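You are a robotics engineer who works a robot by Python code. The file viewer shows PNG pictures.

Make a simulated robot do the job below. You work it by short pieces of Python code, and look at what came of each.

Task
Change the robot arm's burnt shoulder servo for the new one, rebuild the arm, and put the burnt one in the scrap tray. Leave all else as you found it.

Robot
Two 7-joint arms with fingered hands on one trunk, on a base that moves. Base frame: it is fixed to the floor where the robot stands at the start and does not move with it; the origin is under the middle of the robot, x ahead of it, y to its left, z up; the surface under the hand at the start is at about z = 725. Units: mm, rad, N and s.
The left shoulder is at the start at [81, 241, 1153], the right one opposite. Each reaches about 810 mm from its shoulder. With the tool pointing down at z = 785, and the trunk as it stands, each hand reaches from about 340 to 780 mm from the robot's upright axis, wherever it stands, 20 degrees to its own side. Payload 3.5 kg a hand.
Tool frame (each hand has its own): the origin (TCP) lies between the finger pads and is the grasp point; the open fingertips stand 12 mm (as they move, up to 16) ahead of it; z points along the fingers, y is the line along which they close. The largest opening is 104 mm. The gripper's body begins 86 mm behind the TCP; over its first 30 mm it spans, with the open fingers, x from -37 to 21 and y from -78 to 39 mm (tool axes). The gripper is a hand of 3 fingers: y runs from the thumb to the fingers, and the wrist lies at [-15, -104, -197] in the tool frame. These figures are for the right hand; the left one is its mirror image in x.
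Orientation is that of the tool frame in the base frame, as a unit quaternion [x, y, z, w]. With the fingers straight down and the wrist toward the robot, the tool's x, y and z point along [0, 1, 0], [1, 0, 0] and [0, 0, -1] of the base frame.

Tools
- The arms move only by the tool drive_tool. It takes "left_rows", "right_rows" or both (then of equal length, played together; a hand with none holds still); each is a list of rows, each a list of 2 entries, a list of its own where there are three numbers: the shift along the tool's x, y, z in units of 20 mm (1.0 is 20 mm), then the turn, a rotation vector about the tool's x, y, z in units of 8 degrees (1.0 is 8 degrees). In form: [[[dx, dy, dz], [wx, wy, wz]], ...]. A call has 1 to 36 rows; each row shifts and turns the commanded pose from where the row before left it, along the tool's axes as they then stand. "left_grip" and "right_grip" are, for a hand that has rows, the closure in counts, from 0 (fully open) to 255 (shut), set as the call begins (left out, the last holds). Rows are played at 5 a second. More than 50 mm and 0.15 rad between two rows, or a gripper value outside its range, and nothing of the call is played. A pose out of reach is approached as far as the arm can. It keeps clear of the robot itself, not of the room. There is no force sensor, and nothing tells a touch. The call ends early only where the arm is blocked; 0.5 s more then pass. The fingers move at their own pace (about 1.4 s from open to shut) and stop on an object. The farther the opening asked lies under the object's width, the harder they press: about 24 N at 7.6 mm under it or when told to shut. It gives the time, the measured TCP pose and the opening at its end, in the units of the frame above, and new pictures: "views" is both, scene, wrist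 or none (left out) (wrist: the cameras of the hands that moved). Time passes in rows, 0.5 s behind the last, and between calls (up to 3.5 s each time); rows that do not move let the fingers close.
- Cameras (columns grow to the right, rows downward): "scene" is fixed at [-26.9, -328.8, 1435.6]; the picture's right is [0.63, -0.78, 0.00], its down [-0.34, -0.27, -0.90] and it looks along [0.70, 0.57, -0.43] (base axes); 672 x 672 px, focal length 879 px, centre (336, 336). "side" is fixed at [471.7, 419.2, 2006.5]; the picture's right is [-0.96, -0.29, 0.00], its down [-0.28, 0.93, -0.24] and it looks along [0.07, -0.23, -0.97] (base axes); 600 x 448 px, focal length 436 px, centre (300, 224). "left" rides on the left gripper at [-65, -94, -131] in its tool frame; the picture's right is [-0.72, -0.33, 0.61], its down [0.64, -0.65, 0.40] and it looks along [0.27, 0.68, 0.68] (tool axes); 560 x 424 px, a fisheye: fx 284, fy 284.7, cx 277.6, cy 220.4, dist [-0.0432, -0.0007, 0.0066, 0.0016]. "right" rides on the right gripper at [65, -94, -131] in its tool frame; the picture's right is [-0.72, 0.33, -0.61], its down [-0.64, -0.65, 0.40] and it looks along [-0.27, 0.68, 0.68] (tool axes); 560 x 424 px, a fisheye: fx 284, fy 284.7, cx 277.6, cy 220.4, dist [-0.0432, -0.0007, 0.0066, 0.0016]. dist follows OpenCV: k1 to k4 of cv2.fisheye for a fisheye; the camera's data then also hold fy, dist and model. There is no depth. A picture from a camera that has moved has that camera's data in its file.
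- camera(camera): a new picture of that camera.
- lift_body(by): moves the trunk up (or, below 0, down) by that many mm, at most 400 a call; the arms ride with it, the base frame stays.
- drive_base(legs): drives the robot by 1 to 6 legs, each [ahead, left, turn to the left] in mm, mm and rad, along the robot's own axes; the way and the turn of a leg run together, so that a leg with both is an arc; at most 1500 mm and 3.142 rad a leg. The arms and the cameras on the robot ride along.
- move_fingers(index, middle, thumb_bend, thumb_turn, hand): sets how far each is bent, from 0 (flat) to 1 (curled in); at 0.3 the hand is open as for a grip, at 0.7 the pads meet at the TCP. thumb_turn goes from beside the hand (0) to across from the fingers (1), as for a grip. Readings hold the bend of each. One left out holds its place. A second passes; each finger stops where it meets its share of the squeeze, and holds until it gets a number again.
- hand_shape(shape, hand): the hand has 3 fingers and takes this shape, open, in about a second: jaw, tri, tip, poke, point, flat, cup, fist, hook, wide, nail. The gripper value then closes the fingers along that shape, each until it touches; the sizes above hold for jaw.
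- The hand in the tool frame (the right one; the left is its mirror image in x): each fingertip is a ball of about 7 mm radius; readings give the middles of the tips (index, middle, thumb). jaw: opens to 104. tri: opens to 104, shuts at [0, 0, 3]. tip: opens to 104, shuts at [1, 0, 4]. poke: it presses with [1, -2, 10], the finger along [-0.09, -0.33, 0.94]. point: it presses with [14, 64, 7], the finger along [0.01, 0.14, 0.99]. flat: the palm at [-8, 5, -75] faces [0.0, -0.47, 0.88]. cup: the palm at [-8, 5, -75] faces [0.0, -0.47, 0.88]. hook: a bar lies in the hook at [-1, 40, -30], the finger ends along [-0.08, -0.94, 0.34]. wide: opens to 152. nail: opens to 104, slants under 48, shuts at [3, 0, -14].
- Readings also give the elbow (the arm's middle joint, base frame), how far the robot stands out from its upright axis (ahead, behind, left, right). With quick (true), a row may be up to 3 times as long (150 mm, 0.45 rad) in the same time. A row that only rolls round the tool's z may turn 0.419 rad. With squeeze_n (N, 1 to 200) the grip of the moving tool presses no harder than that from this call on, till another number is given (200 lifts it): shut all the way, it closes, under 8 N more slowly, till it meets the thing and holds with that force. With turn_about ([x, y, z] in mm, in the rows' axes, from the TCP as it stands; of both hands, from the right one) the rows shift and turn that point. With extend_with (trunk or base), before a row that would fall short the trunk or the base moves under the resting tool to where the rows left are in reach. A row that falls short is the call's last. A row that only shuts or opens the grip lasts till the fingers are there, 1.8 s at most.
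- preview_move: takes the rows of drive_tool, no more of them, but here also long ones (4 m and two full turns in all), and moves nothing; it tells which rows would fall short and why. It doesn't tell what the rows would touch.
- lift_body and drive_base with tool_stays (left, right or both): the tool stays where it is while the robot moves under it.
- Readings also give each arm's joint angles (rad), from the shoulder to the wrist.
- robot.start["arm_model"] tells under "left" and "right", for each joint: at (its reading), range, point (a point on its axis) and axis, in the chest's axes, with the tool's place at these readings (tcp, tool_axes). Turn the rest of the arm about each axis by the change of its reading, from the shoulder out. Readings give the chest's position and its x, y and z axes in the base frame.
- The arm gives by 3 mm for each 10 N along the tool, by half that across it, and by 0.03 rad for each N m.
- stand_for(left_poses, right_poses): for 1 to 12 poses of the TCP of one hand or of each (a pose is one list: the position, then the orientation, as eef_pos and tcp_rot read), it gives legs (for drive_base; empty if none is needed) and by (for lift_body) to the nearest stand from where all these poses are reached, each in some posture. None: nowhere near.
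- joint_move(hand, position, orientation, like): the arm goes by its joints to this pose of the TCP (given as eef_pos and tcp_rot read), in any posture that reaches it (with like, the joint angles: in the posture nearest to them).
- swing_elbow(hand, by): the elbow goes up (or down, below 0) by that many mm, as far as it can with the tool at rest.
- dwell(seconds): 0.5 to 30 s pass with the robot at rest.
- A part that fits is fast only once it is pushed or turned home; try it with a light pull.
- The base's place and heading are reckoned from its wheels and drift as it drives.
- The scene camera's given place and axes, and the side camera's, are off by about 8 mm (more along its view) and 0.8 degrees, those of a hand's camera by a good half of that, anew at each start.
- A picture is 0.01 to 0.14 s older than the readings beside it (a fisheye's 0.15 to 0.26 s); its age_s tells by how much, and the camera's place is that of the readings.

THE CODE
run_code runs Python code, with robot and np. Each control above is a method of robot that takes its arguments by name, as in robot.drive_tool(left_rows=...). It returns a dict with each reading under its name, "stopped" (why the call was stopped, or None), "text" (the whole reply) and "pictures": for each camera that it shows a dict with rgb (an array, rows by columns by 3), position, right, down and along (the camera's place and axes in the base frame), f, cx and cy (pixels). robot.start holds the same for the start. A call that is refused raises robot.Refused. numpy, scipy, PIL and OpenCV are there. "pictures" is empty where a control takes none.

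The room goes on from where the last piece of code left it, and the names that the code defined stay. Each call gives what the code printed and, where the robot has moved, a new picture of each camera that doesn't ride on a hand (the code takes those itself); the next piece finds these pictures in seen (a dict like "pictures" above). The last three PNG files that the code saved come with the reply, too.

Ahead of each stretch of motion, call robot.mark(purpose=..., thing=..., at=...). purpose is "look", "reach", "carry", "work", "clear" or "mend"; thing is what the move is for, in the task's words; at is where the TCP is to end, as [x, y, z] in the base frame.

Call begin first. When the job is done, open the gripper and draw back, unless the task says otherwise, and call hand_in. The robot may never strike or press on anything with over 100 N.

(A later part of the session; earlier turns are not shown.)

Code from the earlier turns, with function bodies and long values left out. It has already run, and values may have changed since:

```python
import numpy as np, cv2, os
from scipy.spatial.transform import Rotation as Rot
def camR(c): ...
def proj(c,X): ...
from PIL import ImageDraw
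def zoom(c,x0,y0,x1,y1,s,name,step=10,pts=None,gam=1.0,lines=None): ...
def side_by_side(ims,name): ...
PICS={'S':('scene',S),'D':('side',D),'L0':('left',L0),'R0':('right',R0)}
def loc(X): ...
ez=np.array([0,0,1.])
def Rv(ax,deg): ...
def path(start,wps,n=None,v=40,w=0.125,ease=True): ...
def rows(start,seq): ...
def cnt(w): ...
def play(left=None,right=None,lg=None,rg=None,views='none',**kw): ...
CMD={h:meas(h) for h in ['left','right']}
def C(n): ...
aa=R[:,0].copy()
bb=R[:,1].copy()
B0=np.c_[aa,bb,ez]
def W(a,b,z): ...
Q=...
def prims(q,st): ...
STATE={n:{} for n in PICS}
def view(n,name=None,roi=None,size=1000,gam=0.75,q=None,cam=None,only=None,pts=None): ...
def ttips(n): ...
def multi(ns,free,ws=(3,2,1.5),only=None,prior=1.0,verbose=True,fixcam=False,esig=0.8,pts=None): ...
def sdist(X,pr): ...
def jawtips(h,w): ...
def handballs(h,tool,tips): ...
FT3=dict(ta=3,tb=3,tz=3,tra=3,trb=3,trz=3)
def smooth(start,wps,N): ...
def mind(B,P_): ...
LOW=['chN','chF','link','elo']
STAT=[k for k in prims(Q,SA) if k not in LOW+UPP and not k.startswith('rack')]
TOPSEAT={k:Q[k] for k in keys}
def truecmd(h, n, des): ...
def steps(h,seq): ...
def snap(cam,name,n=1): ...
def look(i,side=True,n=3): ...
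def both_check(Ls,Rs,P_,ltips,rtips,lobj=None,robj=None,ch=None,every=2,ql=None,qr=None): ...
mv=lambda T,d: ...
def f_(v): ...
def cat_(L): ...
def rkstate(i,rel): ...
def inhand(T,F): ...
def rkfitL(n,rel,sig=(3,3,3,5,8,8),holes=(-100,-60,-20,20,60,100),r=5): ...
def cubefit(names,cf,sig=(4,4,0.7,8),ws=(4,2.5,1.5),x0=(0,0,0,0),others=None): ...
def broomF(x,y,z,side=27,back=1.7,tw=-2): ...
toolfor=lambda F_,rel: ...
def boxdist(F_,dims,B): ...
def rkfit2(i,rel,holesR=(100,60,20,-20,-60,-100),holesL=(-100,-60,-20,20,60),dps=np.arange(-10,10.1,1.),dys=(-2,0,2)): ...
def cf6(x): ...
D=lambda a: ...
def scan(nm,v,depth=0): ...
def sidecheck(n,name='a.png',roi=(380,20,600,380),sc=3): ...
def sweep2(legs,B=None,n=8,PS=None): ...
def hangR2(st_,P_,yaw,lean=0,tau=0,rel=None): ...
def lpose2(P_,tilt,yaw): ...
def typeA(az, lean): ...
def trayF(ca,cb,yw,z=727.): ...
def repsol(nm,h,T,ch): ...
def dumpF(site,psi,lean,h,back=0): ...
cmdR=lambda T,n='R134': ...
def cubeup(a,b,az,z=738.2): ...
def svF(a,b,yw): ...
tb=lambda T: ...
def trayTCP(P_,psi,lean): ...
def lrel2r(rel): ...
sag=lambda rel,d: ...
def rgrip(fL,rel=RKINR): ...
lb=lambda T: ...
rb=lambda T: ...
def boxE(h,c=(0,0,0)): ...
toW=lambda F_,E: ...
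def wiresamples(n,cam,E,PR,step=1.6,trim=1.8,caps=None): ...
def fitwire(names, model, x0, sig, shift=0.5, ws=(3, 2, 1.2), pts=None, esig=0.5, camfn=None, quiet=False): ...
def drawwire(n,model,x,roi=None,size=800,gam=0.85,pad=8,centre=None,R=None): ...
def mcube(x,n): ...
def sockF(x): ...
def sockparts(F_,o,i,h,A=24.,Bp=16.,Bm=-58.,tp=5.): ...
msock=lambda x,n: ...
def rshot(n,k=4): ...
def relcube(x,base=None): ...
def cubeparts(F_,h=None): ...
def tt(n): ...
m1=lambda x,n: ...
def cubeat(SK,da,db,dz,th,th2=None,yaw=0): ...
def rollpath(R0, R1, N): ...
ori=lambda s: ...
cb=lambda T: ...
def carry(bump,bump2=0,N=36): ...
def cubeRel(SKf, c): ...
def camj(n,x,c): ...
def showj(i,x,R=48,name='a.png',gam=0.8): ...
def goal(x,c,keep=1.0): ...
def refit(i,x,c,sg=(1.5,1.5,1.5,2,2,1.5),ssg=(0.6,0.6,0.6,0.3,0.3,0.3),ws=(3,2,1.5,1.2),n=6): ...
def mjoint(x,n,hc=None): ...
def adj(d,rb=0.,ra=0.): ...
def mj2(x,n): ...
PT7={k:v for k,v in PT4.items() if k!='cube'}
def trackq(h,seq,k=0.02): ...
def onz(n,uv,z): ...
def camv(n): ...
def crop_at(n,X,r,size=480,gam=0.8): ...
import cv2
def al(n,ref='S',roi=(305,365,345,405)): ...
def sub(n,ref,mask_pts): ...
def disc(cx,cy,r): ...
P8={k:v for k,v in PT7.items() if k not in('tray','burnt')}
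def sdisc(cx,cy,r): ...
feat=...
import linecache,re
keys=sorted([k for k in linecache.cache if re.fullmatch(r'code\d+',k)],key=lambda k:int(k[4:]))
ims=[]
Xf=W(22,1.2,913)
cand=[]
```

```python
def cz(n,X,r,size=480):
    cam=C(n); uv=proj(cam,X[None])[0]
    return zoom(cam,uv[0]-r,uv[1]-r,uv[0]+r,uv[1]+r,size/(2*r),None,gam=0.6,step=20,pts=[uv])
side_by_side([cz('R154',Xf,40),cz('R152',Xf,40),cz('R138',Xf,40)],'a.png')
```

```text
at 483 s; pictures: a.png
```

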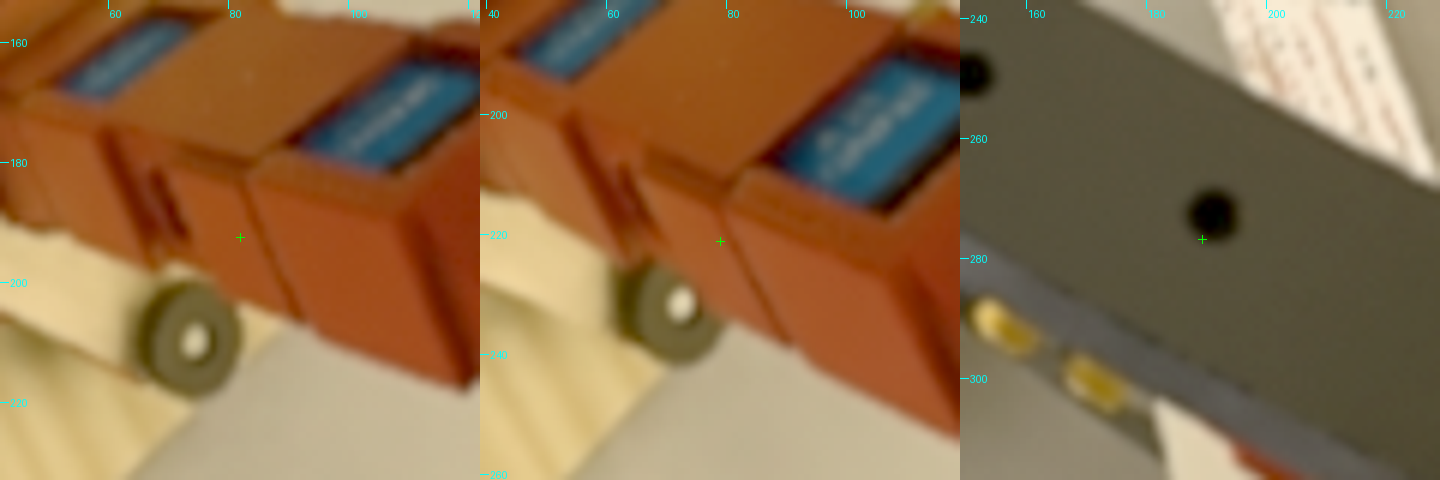

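```python
L0=CMD['left']; R0=CMD['right']
PINC=W(-25.8,1.2,914.0)
def pinchpose(lean,yaw=1.0):
    z=-bb*np.sin(np.radians(lean))-ez*np.cos(np.radians(lean)); R=Rv(ez,yaw)@np.c_[np.cross(aa,z),aa,z]
    return W(-5.2,1.2,914.0)-3*R[:,2],R
print(np.linalg.det(B0), np.linalg.det(pinchpose(60)[1]))
for lean in (55,65):
    GP=pinchpose(lean); PP=(GP[0]-GP[1][:,2]*48,GP[1])
    Ls=smooth(L0,[(W(-45,95,962),Rot.from_matrix(np.array([L0[1],GP[1]])).mean(weights=[.3,.7]).as_matrix()),PP],12)
    print(lean,steps('left',Ls))
    both_check(Ls+path(PP,[GP],v=16),[R0],P8,jawtips('left',76),jawtips('right',72),every=3)
    print('closed',sorted((round(float((sdist(handballs('left',GP,jawtips('left',52))[0],pr)-handballs('left',GP,jawtips('left',52))[1]).min()),1),k) for k,pr in P8.items())[:6])
    pv=robot.preview_move(left_rows=rows(L0,Ls+path(PP,[GP],v=16))); print(pv['text'][:200])
```

```text
0.9999999999999996 0.9999999999999996
55 (np.float64(22.9), np.float64(0.079))
2 L [-104.  159.  985.] [ 1.4  1.3 -1.   1.8  1.9 -1.1  0.2] e0 (123, 'wsock', 'index') | R [ 215. -215.  900.] [ 1.3  0.9 -1.2  2.   0.6 -0.9 -0.2] e0 (151, 'rack', 'index') | pair (371, 'upper', 'upper')
5 L [-64. 117. 970.] [ 1.3  1.1 -1.   1.7  2.  -1.1  0.2] e0 (75, 'wsock', 'index') | R [ 215. -215.  900.] [ 1.3  0.9 -1.2  2.   0.6 -0.9 -0.2] e0 (151, 'rack', 'index') | pair (328, 'index', 'index')
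8 L [-24.  68. 952.] [ 1.2  0.9 -0.9  1.6  2.  -1.   0.2] e0 (29, '_link2', 'index') | R [ 215. -215.  900.] [ 1.3  0.9 -1.2  2.   0.6 -0.9 -0.2] e0 (151, 'rack', 'index') | pair (262, 'index', 'index')
11 L [ -6.  43. 943.] [ 1.1  0.8 -0.8  1.5  1.9 -1.1  0.2] e0 (17, 'chF2', 'index') | R [ 215. -215.  900.] [ 1.2  0.9 -1.1  2.   0.6 -0.9 -0.3] e0 (151, 'rack', 'index') | pair (230, 'index', 'index')
14 L [ -5.  17. 925.] [ 1.   0.8 -0.7  1.6  1.9 -1.   0.3] e0 (8, 'chF2', 'index') | R [ 215. -215.  900.] [ 1.2  0.9 -1.1  2.   0.6 -0.9 -0.3] e0 (151, 'rack', 'index') | pair (208, 'index', 'index')
16 L [ -5.   4. 916.] [ 1.   0.7 -0.7  1.6  1.8 -1.   0.3] e0 (7, 'chF2', 'index') | R [ 215. -215.  900.] [ 1.2  0.9 -1.1  2.   0.6 -1.  -0.3] e0 (151, 'rack', 'index') | pair (197, 'index', 'index')
closed [(-2.0, 'chF2'), (-0.9, 'elo'), (-0.5, 'link'), (4.5, 'eup'), (7.1, '_link2'), (7.1, '_servo2')]
every row is in reach
left fingertips at the last pose, as now bent (base frame): [[609.0, 113.0, 919.0], [611.0, 122.0, 905.0], [526.0, 137.0, 915.0]]
65 (np.float64(23.1), np.float64(0.096))
2 L [-107.  161.  989.] [ 1.4  1.3 -1.   1.8  1.9 -1.1  0.2] e0 (126, 'wsock', 'index') | R [ 215. -215.  900.] [ 1.3  0.9 -1.2  2.   0.6 -0.9 -0.2] e0 (151, 'rack', 'index') | pair (371, 'upper', 'upper')
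5 L [-70. 123. 974.] [ 1.3  1.1 -0.9  1.6  2.  -1.1  0.1] e0 (80, 'wsock', 'index') | R [ 215. -215.  900.] [ 1.3  0.9 -1.2  2.   0.6 -0.9 -0.2] e0 (151, 'rack', 'index') | pair (336, 'index', 'index')
8 L [-27.  74. 951.] [ 1.1  0.9 -0.8  1.5  2.1 -1.1  0.1] e0 (35, '_link2', 'index') | R [ 215. -215.  900.] [ 1.3  0.9 -1.2  2.   0.6 -0.9 -0.2] e0 (151, 'rack', 'index') | pair (270, 'index', 'index')
11 L [ -6.  47. 936.] [ 1.   0.7 -0.7  1.4  2.1 -1.1  0.1] e0 (21, 'chF2', 'index') | R [ 215. -215.  900.] [ 1.2  0.9 -1.1  2.   0.6 -0.9 -0.3] e0 (151, 'rack', 'index') | pair (234, 'index', 'index')
14 L [ -6.  18. 922.] [ 0.9  0.7 -0.6  1.5  2.  -1.1  0.2] e0 (8, 'chF2', 'index') | R [ 215. -215.  900.] [ 1.2  0.9 -1.1  2.   0.6 -0.9 -0.3] e0 (151, 'rack', 'index') | pair (209, 'index', 'index')
16 L [ -5.   4. 915.] [ 0.9  0.7 -0.6  1.5  1.9 -1.1  0.2] e0 (7, 'chF2', 'index') | R [ 215. -215.  900.] [ 1.2  0.9 -1.1  2.   0.6 -1.  -0.3] e0 (151, 'rack', 'index') | pair (198, 'index', 'index')
closed [(-1.9, 'chF2'), (-0.9, 'elo'), (-0.4, 'link'), (6.8, 'eup'), (7.1, '_servo2'), (8.9, 'chN2')]
every row is in reach
left fingertips at the last pose, as now bent (base frame): [[609.0, 114.0, 920.0], [611.0, 121.0, 904.0], [525.0, 137.0, 915.0]]
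at 483 s; pictures: scene, side
```

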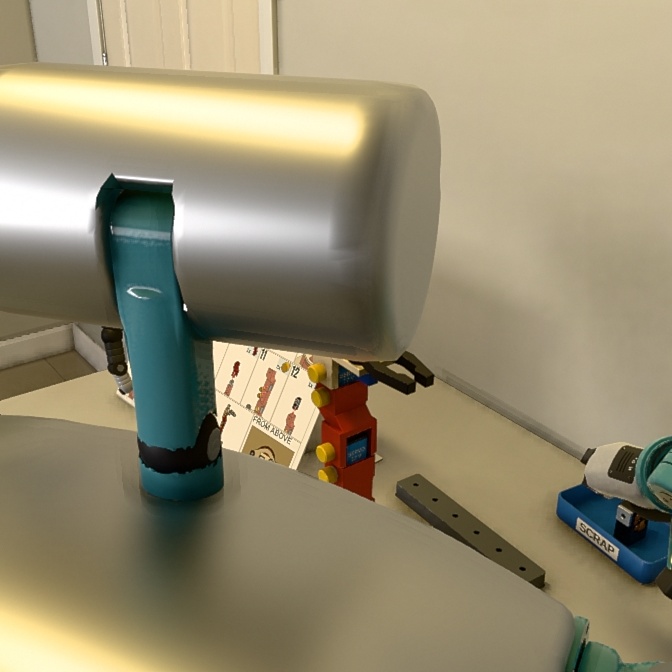

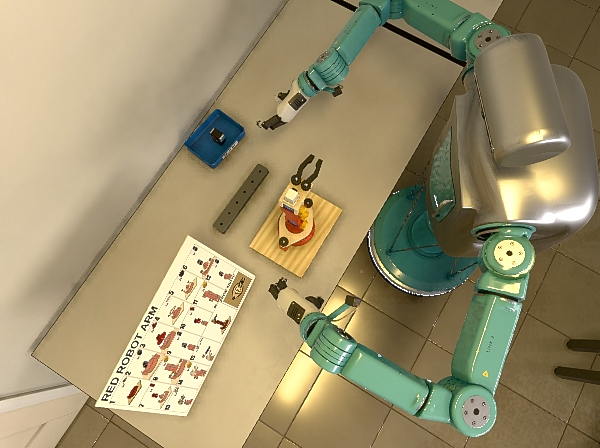

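```python
def pinchpose(lean=62,yaw=1.0,roll=3.0,c=(-5.2,1.2,911.4)):
    z=-bb*np.sin(np.radians(lean))-ez*np.cos(np.radians(lean)); R=Rv(ez,yaw)@Rv(bb,roll)@np.c_[np.cross(aa,z),aa,z]
    return W(*c)-3*R[:,2],R
GP=pinchpose(); PP=(GP[0]-GP[1][:,2]*46,GP[1])
print([loc(GP[0]+GP[1]@np.array(t)).round(1).tolist() for t in jawtips('left',52)])
hb=handballs('left',GP,jawtips('left',52)); print(sorted((round(float((sdist(hb[0],pr)-hb[1]).min()),1),k) for k,pr in P8.items())[:5])
Ls=smooth(L0,[(W(-45,98,960),Rot.from_matrix(np.array([L0[1],GP[1]])).mean(weights=[.3,.7]).as_matrix()),PP],11)
print(steps('left',Ls), min(mind(handballs('left',T,jawtips('left',76)),P8) for T in Ls))
robot.mark(purpose='mend',thing='lower elbow pin (stands 1.5 mm out): reach to press it home',at=list(map(float,GP[0])))
r=play(left=Ls,lg=cnt(76))
look(161,n=6)
c=C('L161')
side_by_side([zoom(c,200,100,480,424,2.4,None,gam=0.75,step=20,pts=proj(c,np.array([W(-31.5,1.2,913.3),W(-35.7,1.1,942),W(-31.2,1.2,813.9),W(-35.4,1.2,843)])))],'a.png')
```

```text
[[28.1, -1.9, 914.5], [27.1, 6.0, 899.5], [-39.1, 0.6, 913.2]]
[(-1.1, 'link'), (-0.9, 'elo'), (-0.5, 'chF2'), (6.5, 'eup'), (8.2, 'chN2')]
(np.float64(25.5), np.float64(0.102)) (19, 'chF2', 'index')
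t 486.2 stopped None
left loc [ -3.4   44.65 935.2 ] err(loc) [1.35 0.17 0.83] rot err deg [-0.14 -0.08  0.04] w 76.6 tips [[-6.5, 44.9, 3.5], [10.7, 44.6, 4.6], [-0.3, -45.7, 3.4]] q [1.265, 0.867, -1.108, 1.44, 2.285, -0.953, 0.073] el [-389.  188. 1024.]
at 486 s; pictures: scene, side, a.png
```

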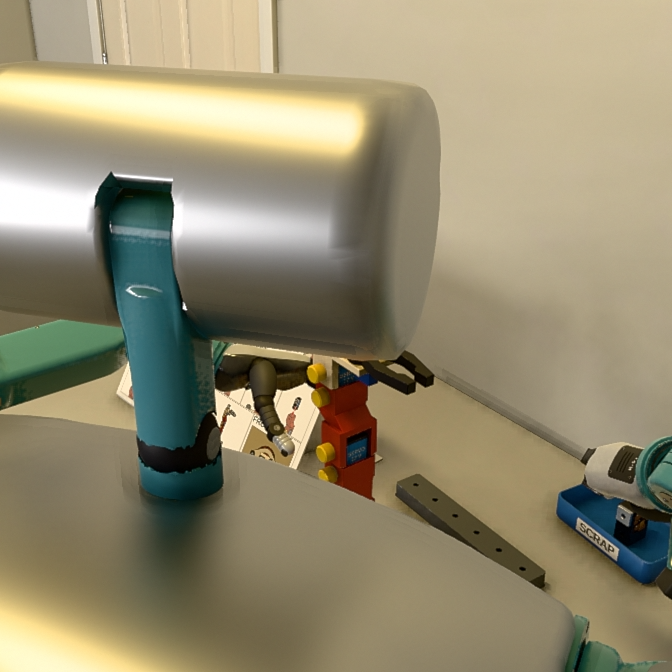

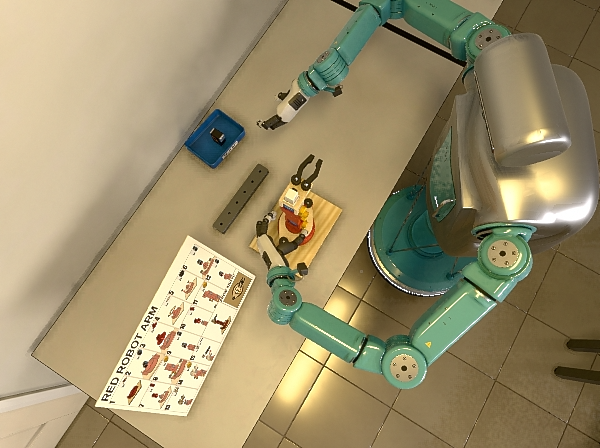

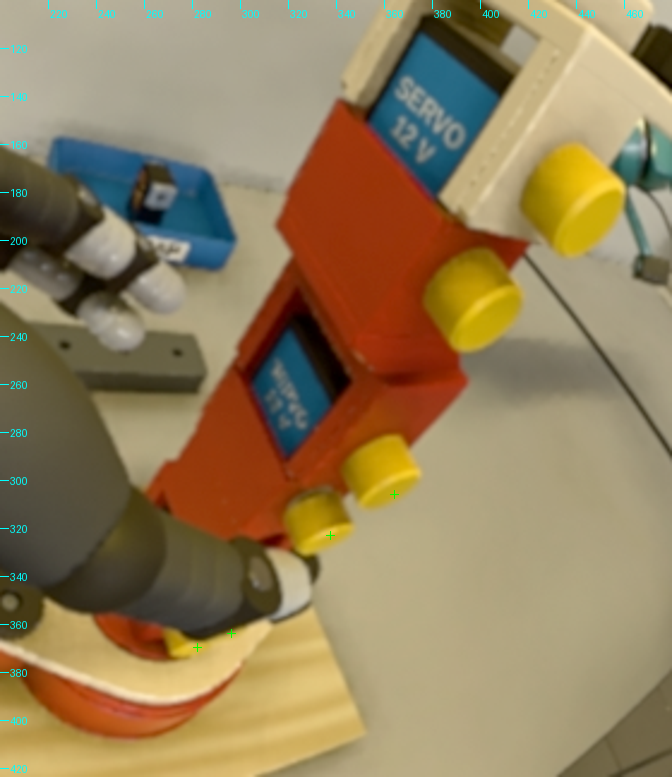

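```python
print(FT3,STAT,LOW)
for k in PT7: p=PT7[k]; print(k,p[0],loc(p[1]).round(1),np.round(p[3],1))
```

```text
{'ta': 3, 'tb': 3, 'tz': 3, 'tra': 3, 'trb': 3, 'trz': 3} ['board', '_hous', '_plate', 'postA', 'nutA', 'postB', 'nutB', 'sock', 'lo', 'sv', 'hn', 'hf', '_link2', '_servo2'] ['chN', 'chF', 'link', 'elo']
board box [  0.5   1.2 733. ] [ 90.  120.1   6.1]
_hous cyl [  0.6   1.2 767.6] [47.  47.  28.6]
_plate box [  0.6   1.2 791.9] [22.  70.   4.3]
postA box [  1.   55.2 763.3] [10.3 24.  24.3]
nutA cyl [  1.1  67.4 805.8] [13.6 13.6  5. ]
postB box [  0.3 -52.8 763.3] [10.3 24.  24.3]
nutB cyl [  0.2 -65.  805.8] [13.6 13.6  5. ]
sock box [  0.6   1.2 812.4] [20.5 15.9 15.8]
lo cyl [-25.5   1.2 813.9] [8.9 8.9 5.7]
sv box [  0.6   1.2 828.5] [15.7 11.7 25.3]
hn box [-16.9   1.2 843. ] [ 1.8  9.8 10.1]
hf box [ 18.2   1.2 843. ] [ 1.8  9.8 10.1]
burnt box [ 263.6 -146.3  752.3] [19.3 11.7 25.3]
chN box [-18.6   1.6 849.4] [ 4.  15.8 21. ]
chF box [ 21.6   1.7 850.1] [ 4.  15.8 21. ]
chN2 box [-20.4   1.1 949.3] [ 4.  15.8 21. ]
chF2 box [ 19.8   1.2 950. ] [ 4.  15.8 21. ]
link box [  0.7   1.4 895.1] [19.7 15.8 32.5]
_link2 box [  -1.4    5.8 1006. ] [19.7 20.8 43.5]
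_servo2 box [ -0.1   1.2 940.1] [15.  12.  12.4]
elo cyl [-25.8   1.2 913.3] [8.9 8.9 5.7]
eup cyl [-30.    1.1 942. ] [8.9 8.9 5.7]
wlo cyl [-27.4  14.9 999.2] [8.9 8.9 5.7]
wup cyl [ -31.6   14.8 1028.2] [8.9 8.9 5.7]
slant box [ -0.8  10.  977.6] [19.7 19.   7. ]
wsock box [ -1.2  14.9 999.1] [20.5 16.  14.5]
wfork box [  -1.9   14.7 1035.6] [24.1 16.  21. ]
brack box [  -2.3   -7.  1059.5] [25.  37.5  5. ]
blue box [  -1.8  -22.8 1036.9] [12.  12.5 19.5]
jaws box [  -2.3  -64.5 1067.2] [25. 40.  8.]
card box [ 98.4 422.  858.9] [  4.5 240.  155. ]
cardback box [180.  427.5 793.5] [ 80.  232.5  66.5]
wall box [ 527.5   -0.  1250. ] [  72.5 2000.  1250. ]
tray box [ 365.7 -112.8  742.6] [60.  80.  15.5]
rack box [190.9   8.5 736.6] [ 20.  119.5   9.8]
collar box [   1.1   14.5 1062.4] [15. 15.  6.]
cam box [  -0.6   15.3 1081.7] [11. 16. 12.]
at 486 s; pictures: none, as the robot has not moved
```

```python
def toymodel(x,n,keys=('eup','wlo','wup','link','chN2','board','_hous','wsock')):
    D=Rot.from_rotvec(B0@np.radians(x[3:6])).as_matrix(); o=W(0,1.2,914); out=[]
    for k in keys:
        p=PT7[k]; out.append((k,p[0],o+D@(p[1]-o)+B0@x[:3],D@p[2],p[3]))
    return out
```

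```text
at 486 s; pictures: none, as the robot has not moved
```

```python
Qb=dict(Q); n='L161'
print(STATE[n].keys(), list(prims(Q,STATE[n]).keys()))
Q.update(TOPSEAT); print(TOPSEAT)
multi([n],{'ta':.5,'tb':.5,'tra':.5,'trb':.5,'trz':1},ws=(5,3,2,1.5),only=['board','_hous','nutA','nutB','link','eup','chN2','wlo','wup','wsock','wfork'],prior=2.0)
pr=prims(Q,STATE[n])
for k in ('elo','eup','link','chF2'):
    if k in pr: print(k,loc(pr[k][1]).round(2))
view(n,'a.png',roi=(200,110,480,424),size=1000,only=['board','_hous','nutA','nutB','link','eup','elo','chN2','wlo','wup','wsock','wfork'])
```

```text
dict_keys(['top', 'up', 'lo', 'servo', 'new', 'extra']) ['board', '_hous', '_plate', 'postA', 'nutA', 'postB', 'nutB', 'sock', 'lo', 'rack', 'sv', 'hn', 'hf', 'chN', 'chF', 'chN2', 'chF2', 'link', '_link2', '_servo2', 'elo', 'eup', 'wlo', 'wup', 'up']
{'ta': np.float64(0.9734615573624801), 'tb': np.float64(0.47670621568768456), 'tz': np.float64(-0.4389398673919299), 'tra': np.float64(0.29636764720745634), 'trb': np.float64(-1.0374840410174921), 'trz': np.float64(0.11811252406069678)}
L161 TCP [ -3.26  43.41 934.84] -cmd [ 1.49 -1.07  0.47] rot-cmd(loc) [-0.12 -0.33 -0.02] dp [1.48 0.23 1.36] sd [0.68 0.69 0.4 ] n 300
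{'ta': '1.22±0.28', 'tb': '0.82±0.29', 'tra': '0.28±0.21', 'trb': '-0.33±0.18', 'trz': '1.04±0.28'} median res 0.29 px
elo [-24.72   1.18 913.62]
eup [-28.52   0.97 942.34]
link [  1.56   1.75 895.14]
chF2 [ 21.34   1.85 949.79]
at 486 s; pictures: a.png
```

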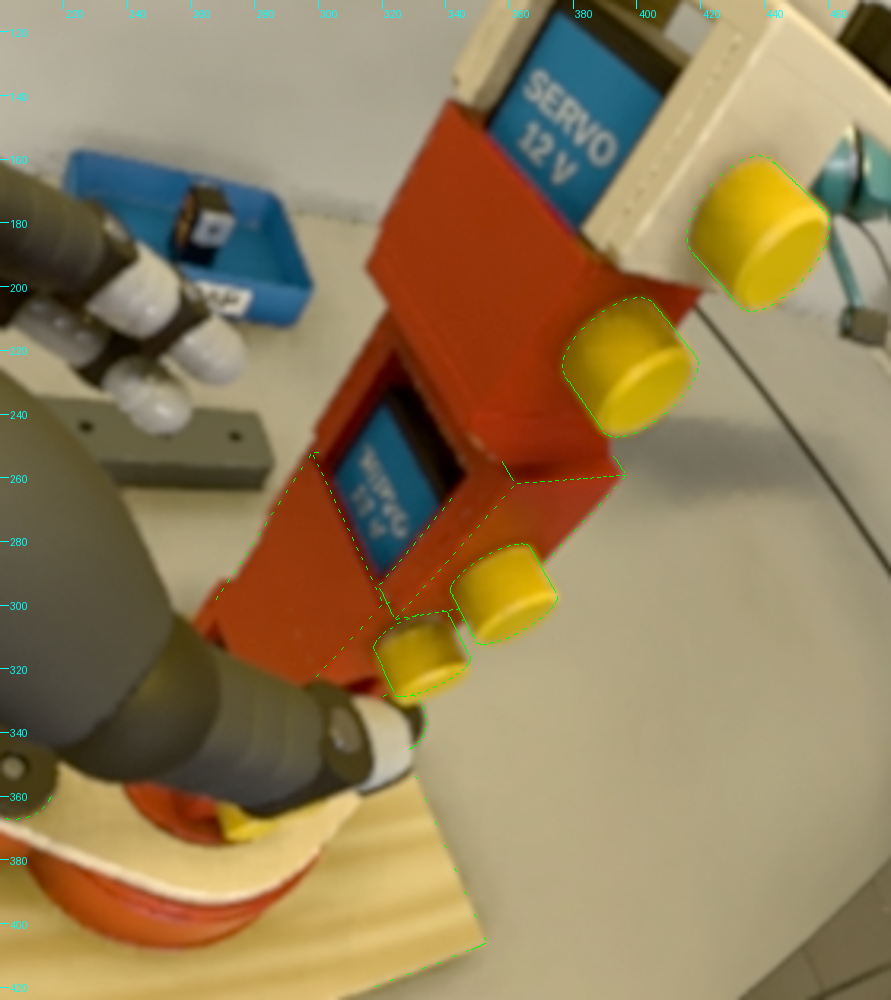

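```python
GP=pinchpose(c=(-4.1,1.6,911.5)); GC=truecmd('left','L161',GP)
GC=(GC[0]+aa*0.6,GC[1])   # half of the present tracking error is not expected to persist
seq=path(CMD['left'],[GC],v=14)
r=play(left=seq,lg=cnt(68))
look(162,n=6); n='L162'
multi([n],{'ta':.05},ws=(5,3,2,1.5),only=['board','_hous','nutA','nutB','link','eup','chN2','wlo','wup'],prior=2.0)
print([loc(t).round(1).tolist() for t in ttips(n)], 'TCP des',loc(GP[0]).round(1))
view(n,'a.png',roi=(200,150,420,370),size=900,only=['link','eup','elo','chN2','wlo'],pts=proj(C(n),ttips(n)))
```

```text
t 487.8 stopped None
left loc [ -4.35   5.65 912.1 ] err(loc) [ 0.61  0.33 -0.35] rot err deg [ 0.11 -0.02  0.06] w 68.4 tips [[-6.5, 41.6, 4.5], [11.0, 40.8, 4.4], [-0.3, -41.3, 2.9]] q [1.218, 0.859, -1.141, 1.555, 2.213, -0.833, 0.133] el [-388.  181. 1014.]
L162 TCP [ -3.4    5.32 912.41] -cmd [ 1.56 -0.   -0.03] rot-cmd(loc) [ 0.15 -0.25 -0.06] dp [-0.43 -0.53  1.8 ] sd [0.17 0.15 0.11] n 298
{'ta': '1.22±0.05'} median res 0.33 px
[[38.4, -1.0, 913.8], [36.7, 7.3, 898.5], [-44.6, 1.9, 913.5]] TCP des [ -4.1   4.2 912.9]
at 488 s; pictures: scene, side, a.png
```

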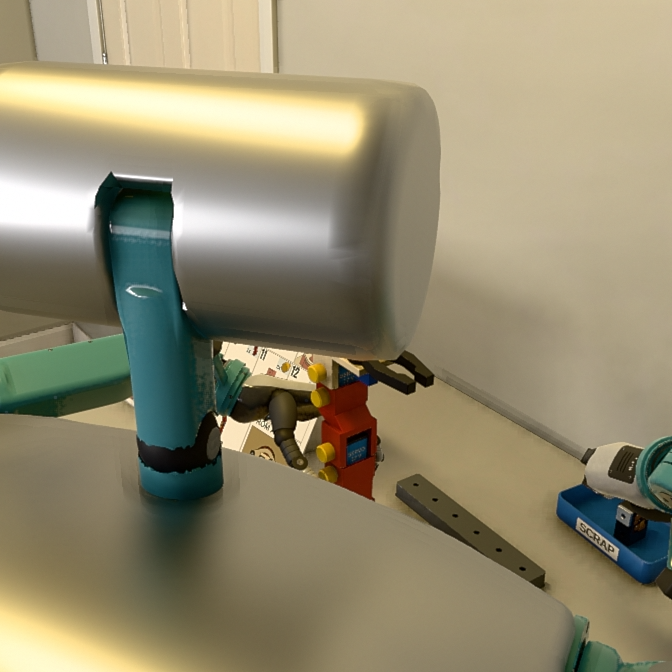

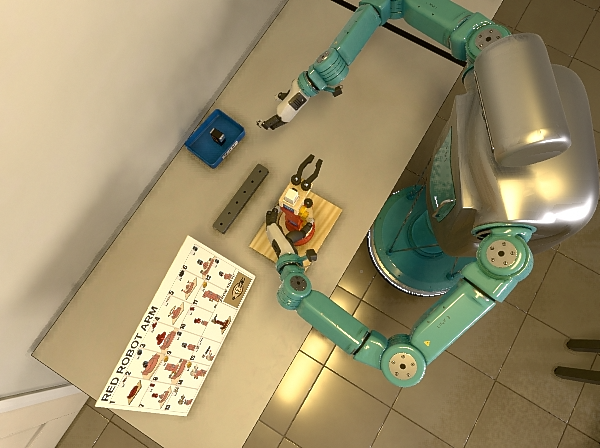

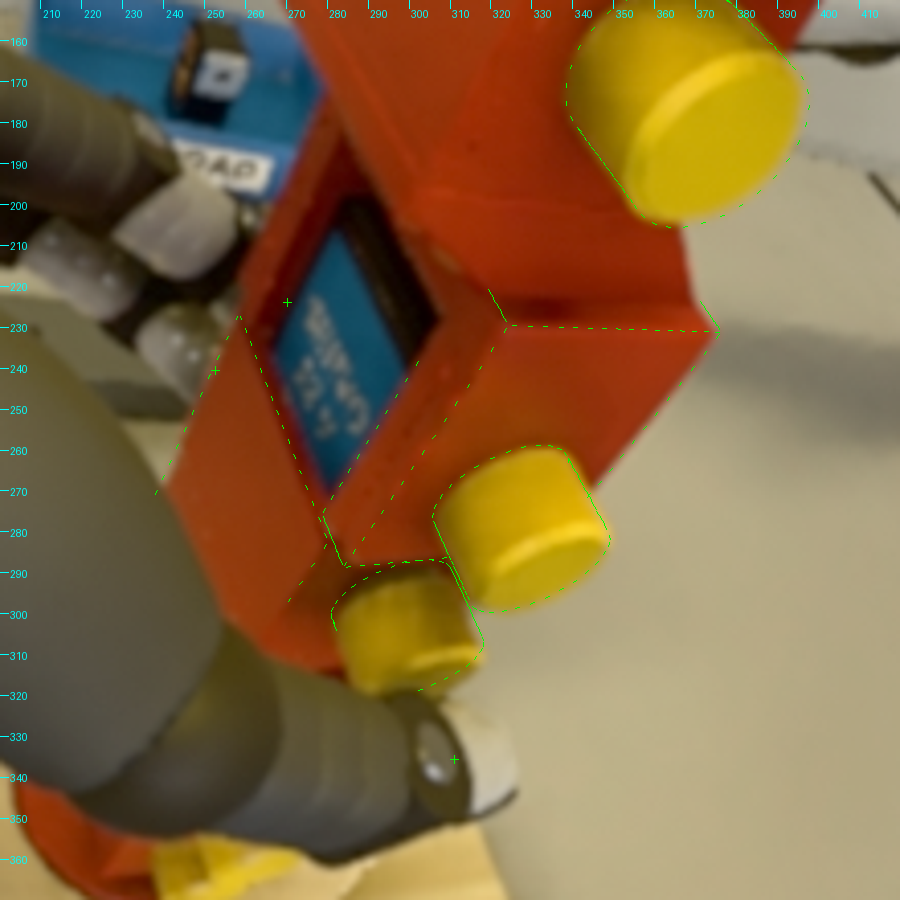

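```python
robot.mark(purpose='mend',thing='lower elbow pin: press it home',at=list(map(float,GP[0])))
T=mv(CMD['left'],-aa*0.9-bb*0.5)
r=play(left=[T]*5,lg=cnt(42),squeeze_n=10)
look(163,n=6); n='L163'
multi([n],{'ta':.05},ws=(5,3,2,1.5),only=['board','_hous','nutA','nutB','link','eup','chN2','wlo','wup'],prior=2.0)
print([loc(t).round(1).tolist() for t in ttips(n)])
snap('scene','S163',6)
print([(nm,)+tuple(sub('S163','S160',sdisc(*d))) for nm,d in feat if nm in('eup','e-servo','w-servo','wlo')])
side_by_side([view(n,None,roi=(250,240,360,350),size=660,only=['link','eup','elo','chN2'],pts=proj(C(n),ttips(n))),zoom(C(n),250,240,360,350,6,None,gam=0.7)],'a.png')
side_by_side([zoom(PICS[n][1],300,436,348,496,9,None,gam=0.8,step=10) for n in ('S','S160','S163')],'b.png')
```

```text
t 489.4 stopped None
left loc [ -4.43   5.12 912.1 ] err(loc) [ 1.43  0.3  -0.35] rot err deg [ 0.35 -0.16  0.02] w 51.9 tips [[-6.1, 32.7, 3.4], [10.2, 33.4, 3.0], [0.1, -34.5, 3.6]] q [1.216, 0.86, -1.141, 1.559, 2.213, -0.829, 0.134] el [-389.  179. 1014.]
L163 TCP [ -2.87   4.35 912.56] -cmd [ 2.99 -0.47  0.12] rot-cmd(loc) [0.14 0.2  0.07] dp [ 0.   -2.21  2.6 ] sd [0.17 0.15 0.11] n 298
{'ta': '1.21±0.05'} median res 0.32 px
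[[30.1, -0.9, 914.3], [29.8, 7.2, 900.1], [-37.4, 0.6, 912.9]]
[('wlo', [0.94, -0.36], 42.0), ('eup', [-1.09, 0.43], 10.2), ('e-servo', [-1.26, 0.47], 4.6), ('w-servo', [-1.58, 0.89], 7.7)]
at 493 s; pictures: scene, side, a.png, b.png
```

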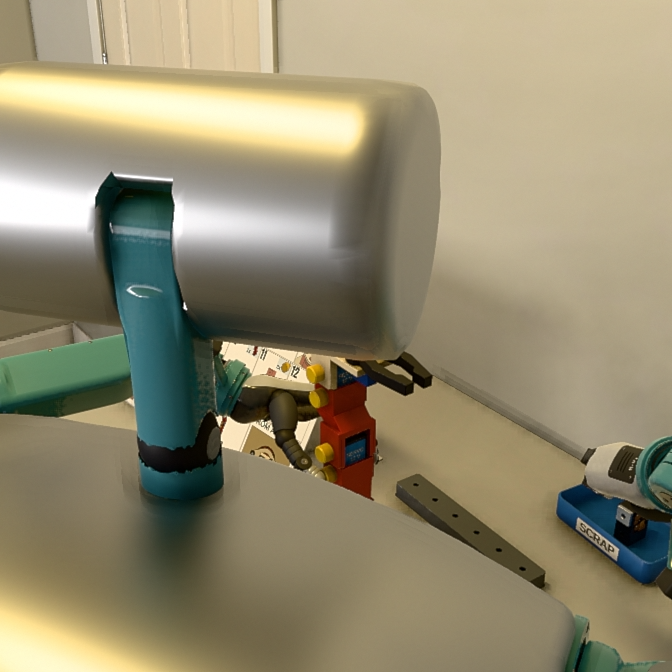

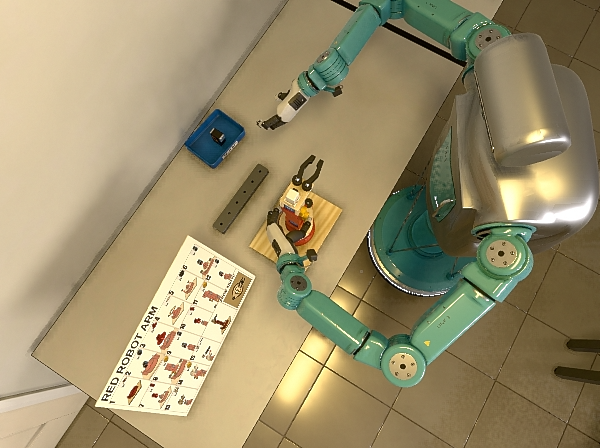

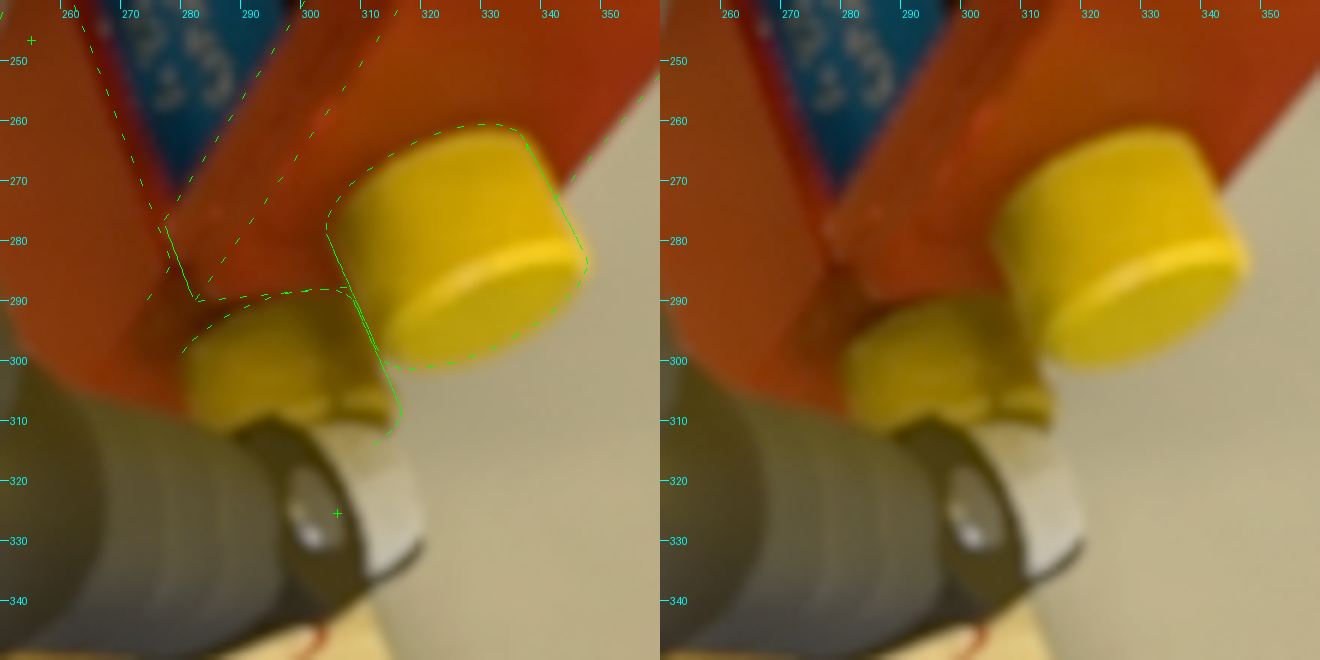

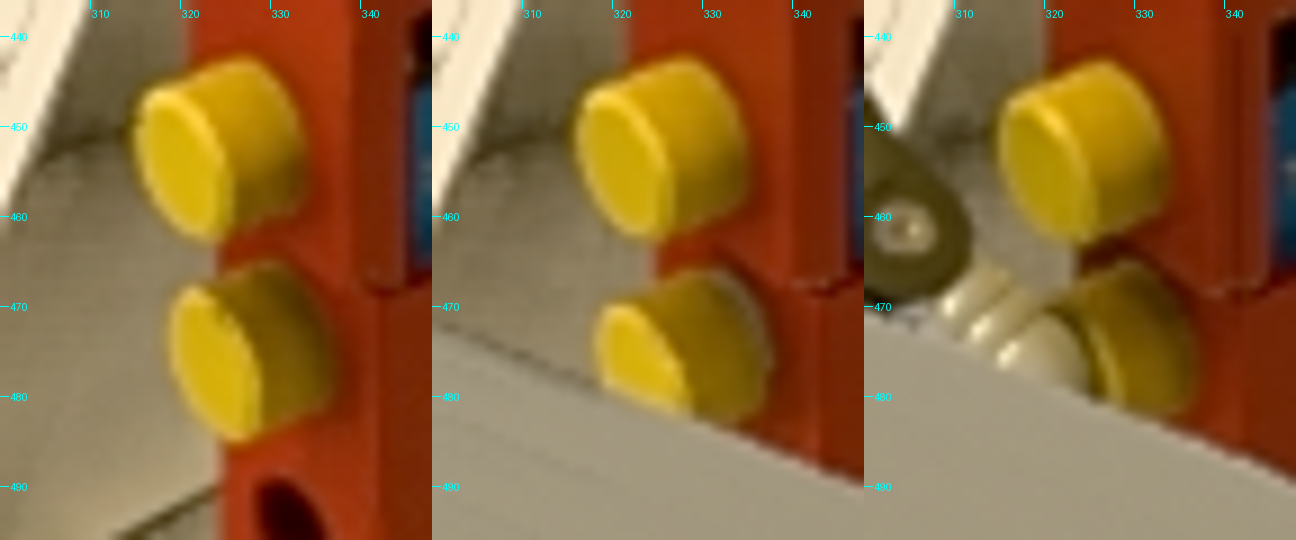

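```python
robot.mark(purpose='clear',thing='lower elbow pin',at=list(map(float,L0[0])))
r=play(left=[CMD['left']],lg=cnt(74))
look(164,n=8); n='L164'
multi([n],{'ta':.05},ws=(5,3,2,1.5),only=['board','_hous','nutA','nutB','link','eup','chN2','wlo','wup'],prior=2.0)
snap('scene','S164',8)
print([(nm,)+tuple(sub('S164','S160',sdisc(*d))) for nm,d in feat if nm in('eup','e-servo','w-servo','wlo','wup')])
print([(nm,)+tuple(sub('S164','S',sdisc(*d))) for nm,d in (('eup',(325,452,9)),('elo top',(329,472,7)),('e-servo',(356,452,14)))])
side_by_side([view(n,None,roi=(250,240,360,350),size=660,only=['link','eup','elo','chN2']),zoom(C(n),250,240,360,350,6,None,gam=0.7)],'a.png')
side_by_side([zoom(PICS[n][1],300,436,348,496,9,None,gam=0.8,step=10) for n in ('S','S160','S164')],'b.png')
```

```text
t 494.6 stopped None
left loc [ -4.5   5.  912.3] err(loc) [ 1.36  0.18 -0.15] rot err deg [ 0.39 -0.13  0.09] w 73.3 tips [[-6.0, 43.6, 4.3], [11.6, 43.8, 4.2], [0.2, -44.8, 2.8]] q [1.218, 0.86, -1.141, 1.559, 2.213, -0.831, 0.134] el [-389.  179. 1014.]
L164 TCP [ -4.04   4.16 912.58] -cmd [ 1.82 -0.66  0.14] rot-cmd(loc) [ 0.19 -0.1  -0.04] dp [ 0.77 -1.28  1.49] sd [0.17 0.15 0.11] n 308
{'ta': '1.20±0.05'} median res 0.28 px
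[('wup', [-0.57, 0.2], 8.0), ('wlo', [1.78, -0.71], 41.4), ('eup', [-0.31, 0.12], 10.1), ('e-servo', [-0.53, 0.26], 5.5), ('w-servo', [-0.45, 0.41], 7.0)]
[('eup', [0.94, 0.12], 14.7), ('elo top', [1.19, -0.56], 16.7), ('e-servo', [0.25, -0.14], 5.8)]
at 495 s; pictures: scene, side, a.png, b.png
```

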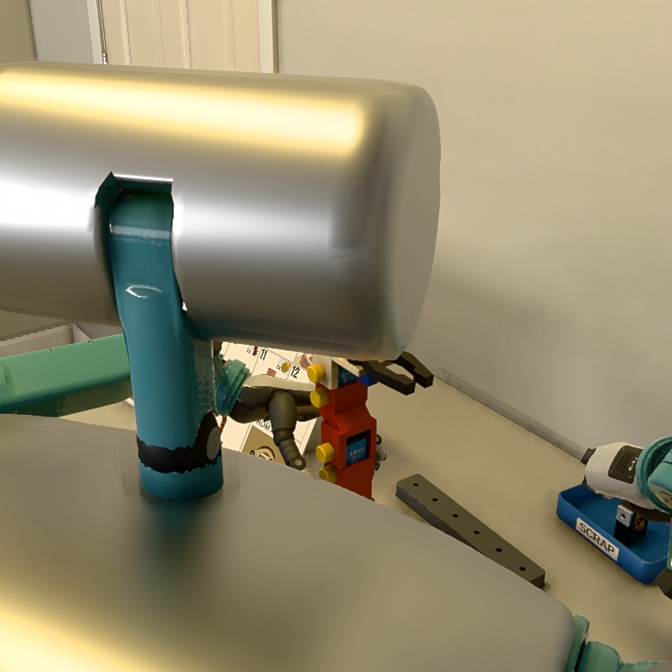

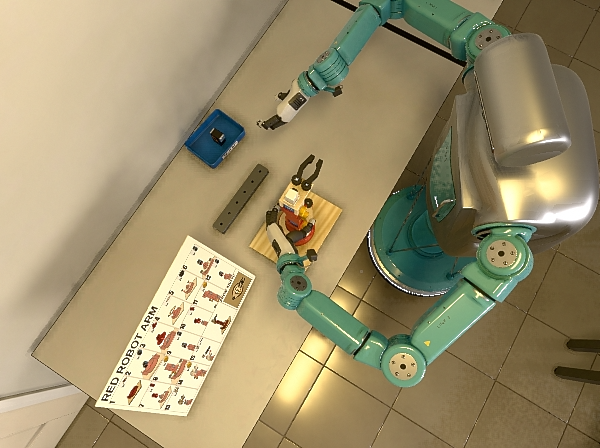

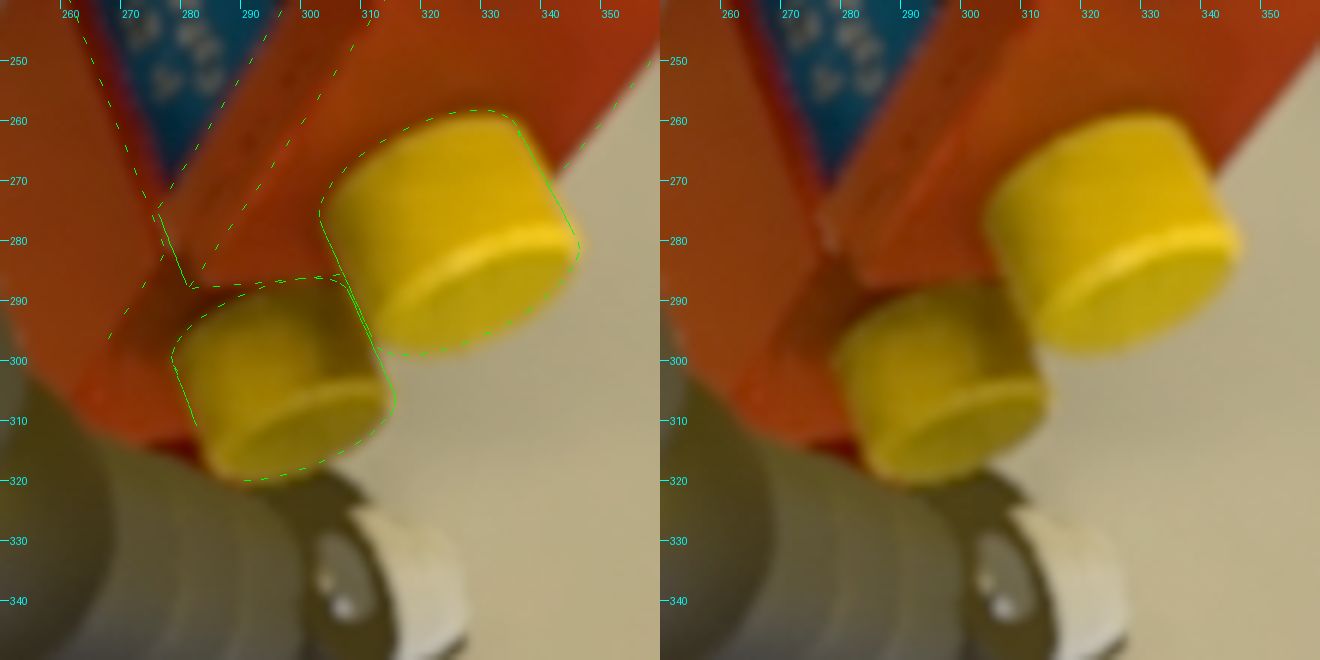

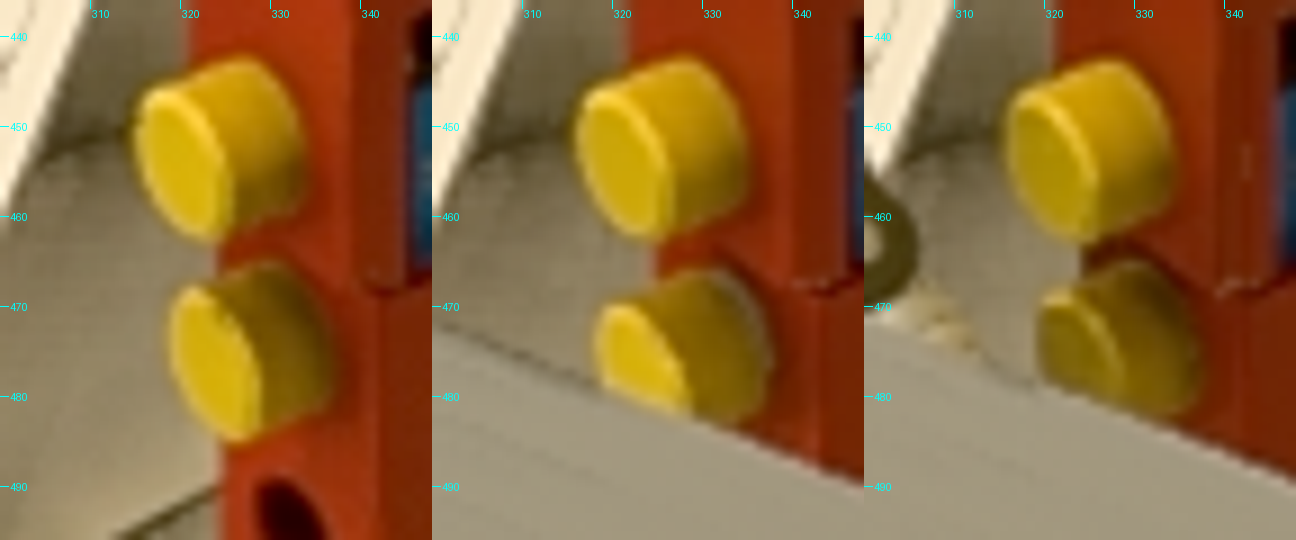

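```python
def aligned(n,pts):
    P=[];D=[]
    for d in pts:
        s,_=sub(n,'S',sdisc(*d)); P.append(d[:2]); D.append(s)
    P=np.array(P,float);D=np.array(D); A=np.c_[P,np.ones(len(P))]
    M=np.linalg.lstsq(A,P+D,rcond=None)[0].T
    return cv2.warpAffine(PICS[n][1]['rgb'],M,(672,672),flags=cv2.INTER_CUBIC|cv2.WARP_INVERSE_MAP)
A=PICS['S'][1]['rgb']
B1=aligned('S110',[(356,452,14),(345,376,10),(426,381,8),(381,340,9),(333,496,8),(385,580,14)])
B2=aligned('S164',[(356,452,14),(345,376,10),(426,381,8),(365,415,10)])
df=lambda a,b:np.clip(128+2*(a.astype(int)-b),0,255).astype(np.uint8)
side_by_side([zoom(x,295,295,440,500,2.7,None,gam=g,step=50) for x,g in ((A,.7),(B1,.7),(df(B1,A),1),(df(B2,A),1))],'a.png')
side_by_side([zoom(x,325,350,435,410,6.5,None,gam=.6,step=20) for x in (A,B2)],'b.png')
side_by_side([zoom(x,280,490,430,660,3.4,None,gam=g,step=50) for x,g in ((A,.7),(PICS['S110'][1]['rgb'],.7),(df(PICS['S110'][1]['rgb'],A),1))],'c.png')
```

```text
at 495 s; pictures: a.png, b.png, c.png
```

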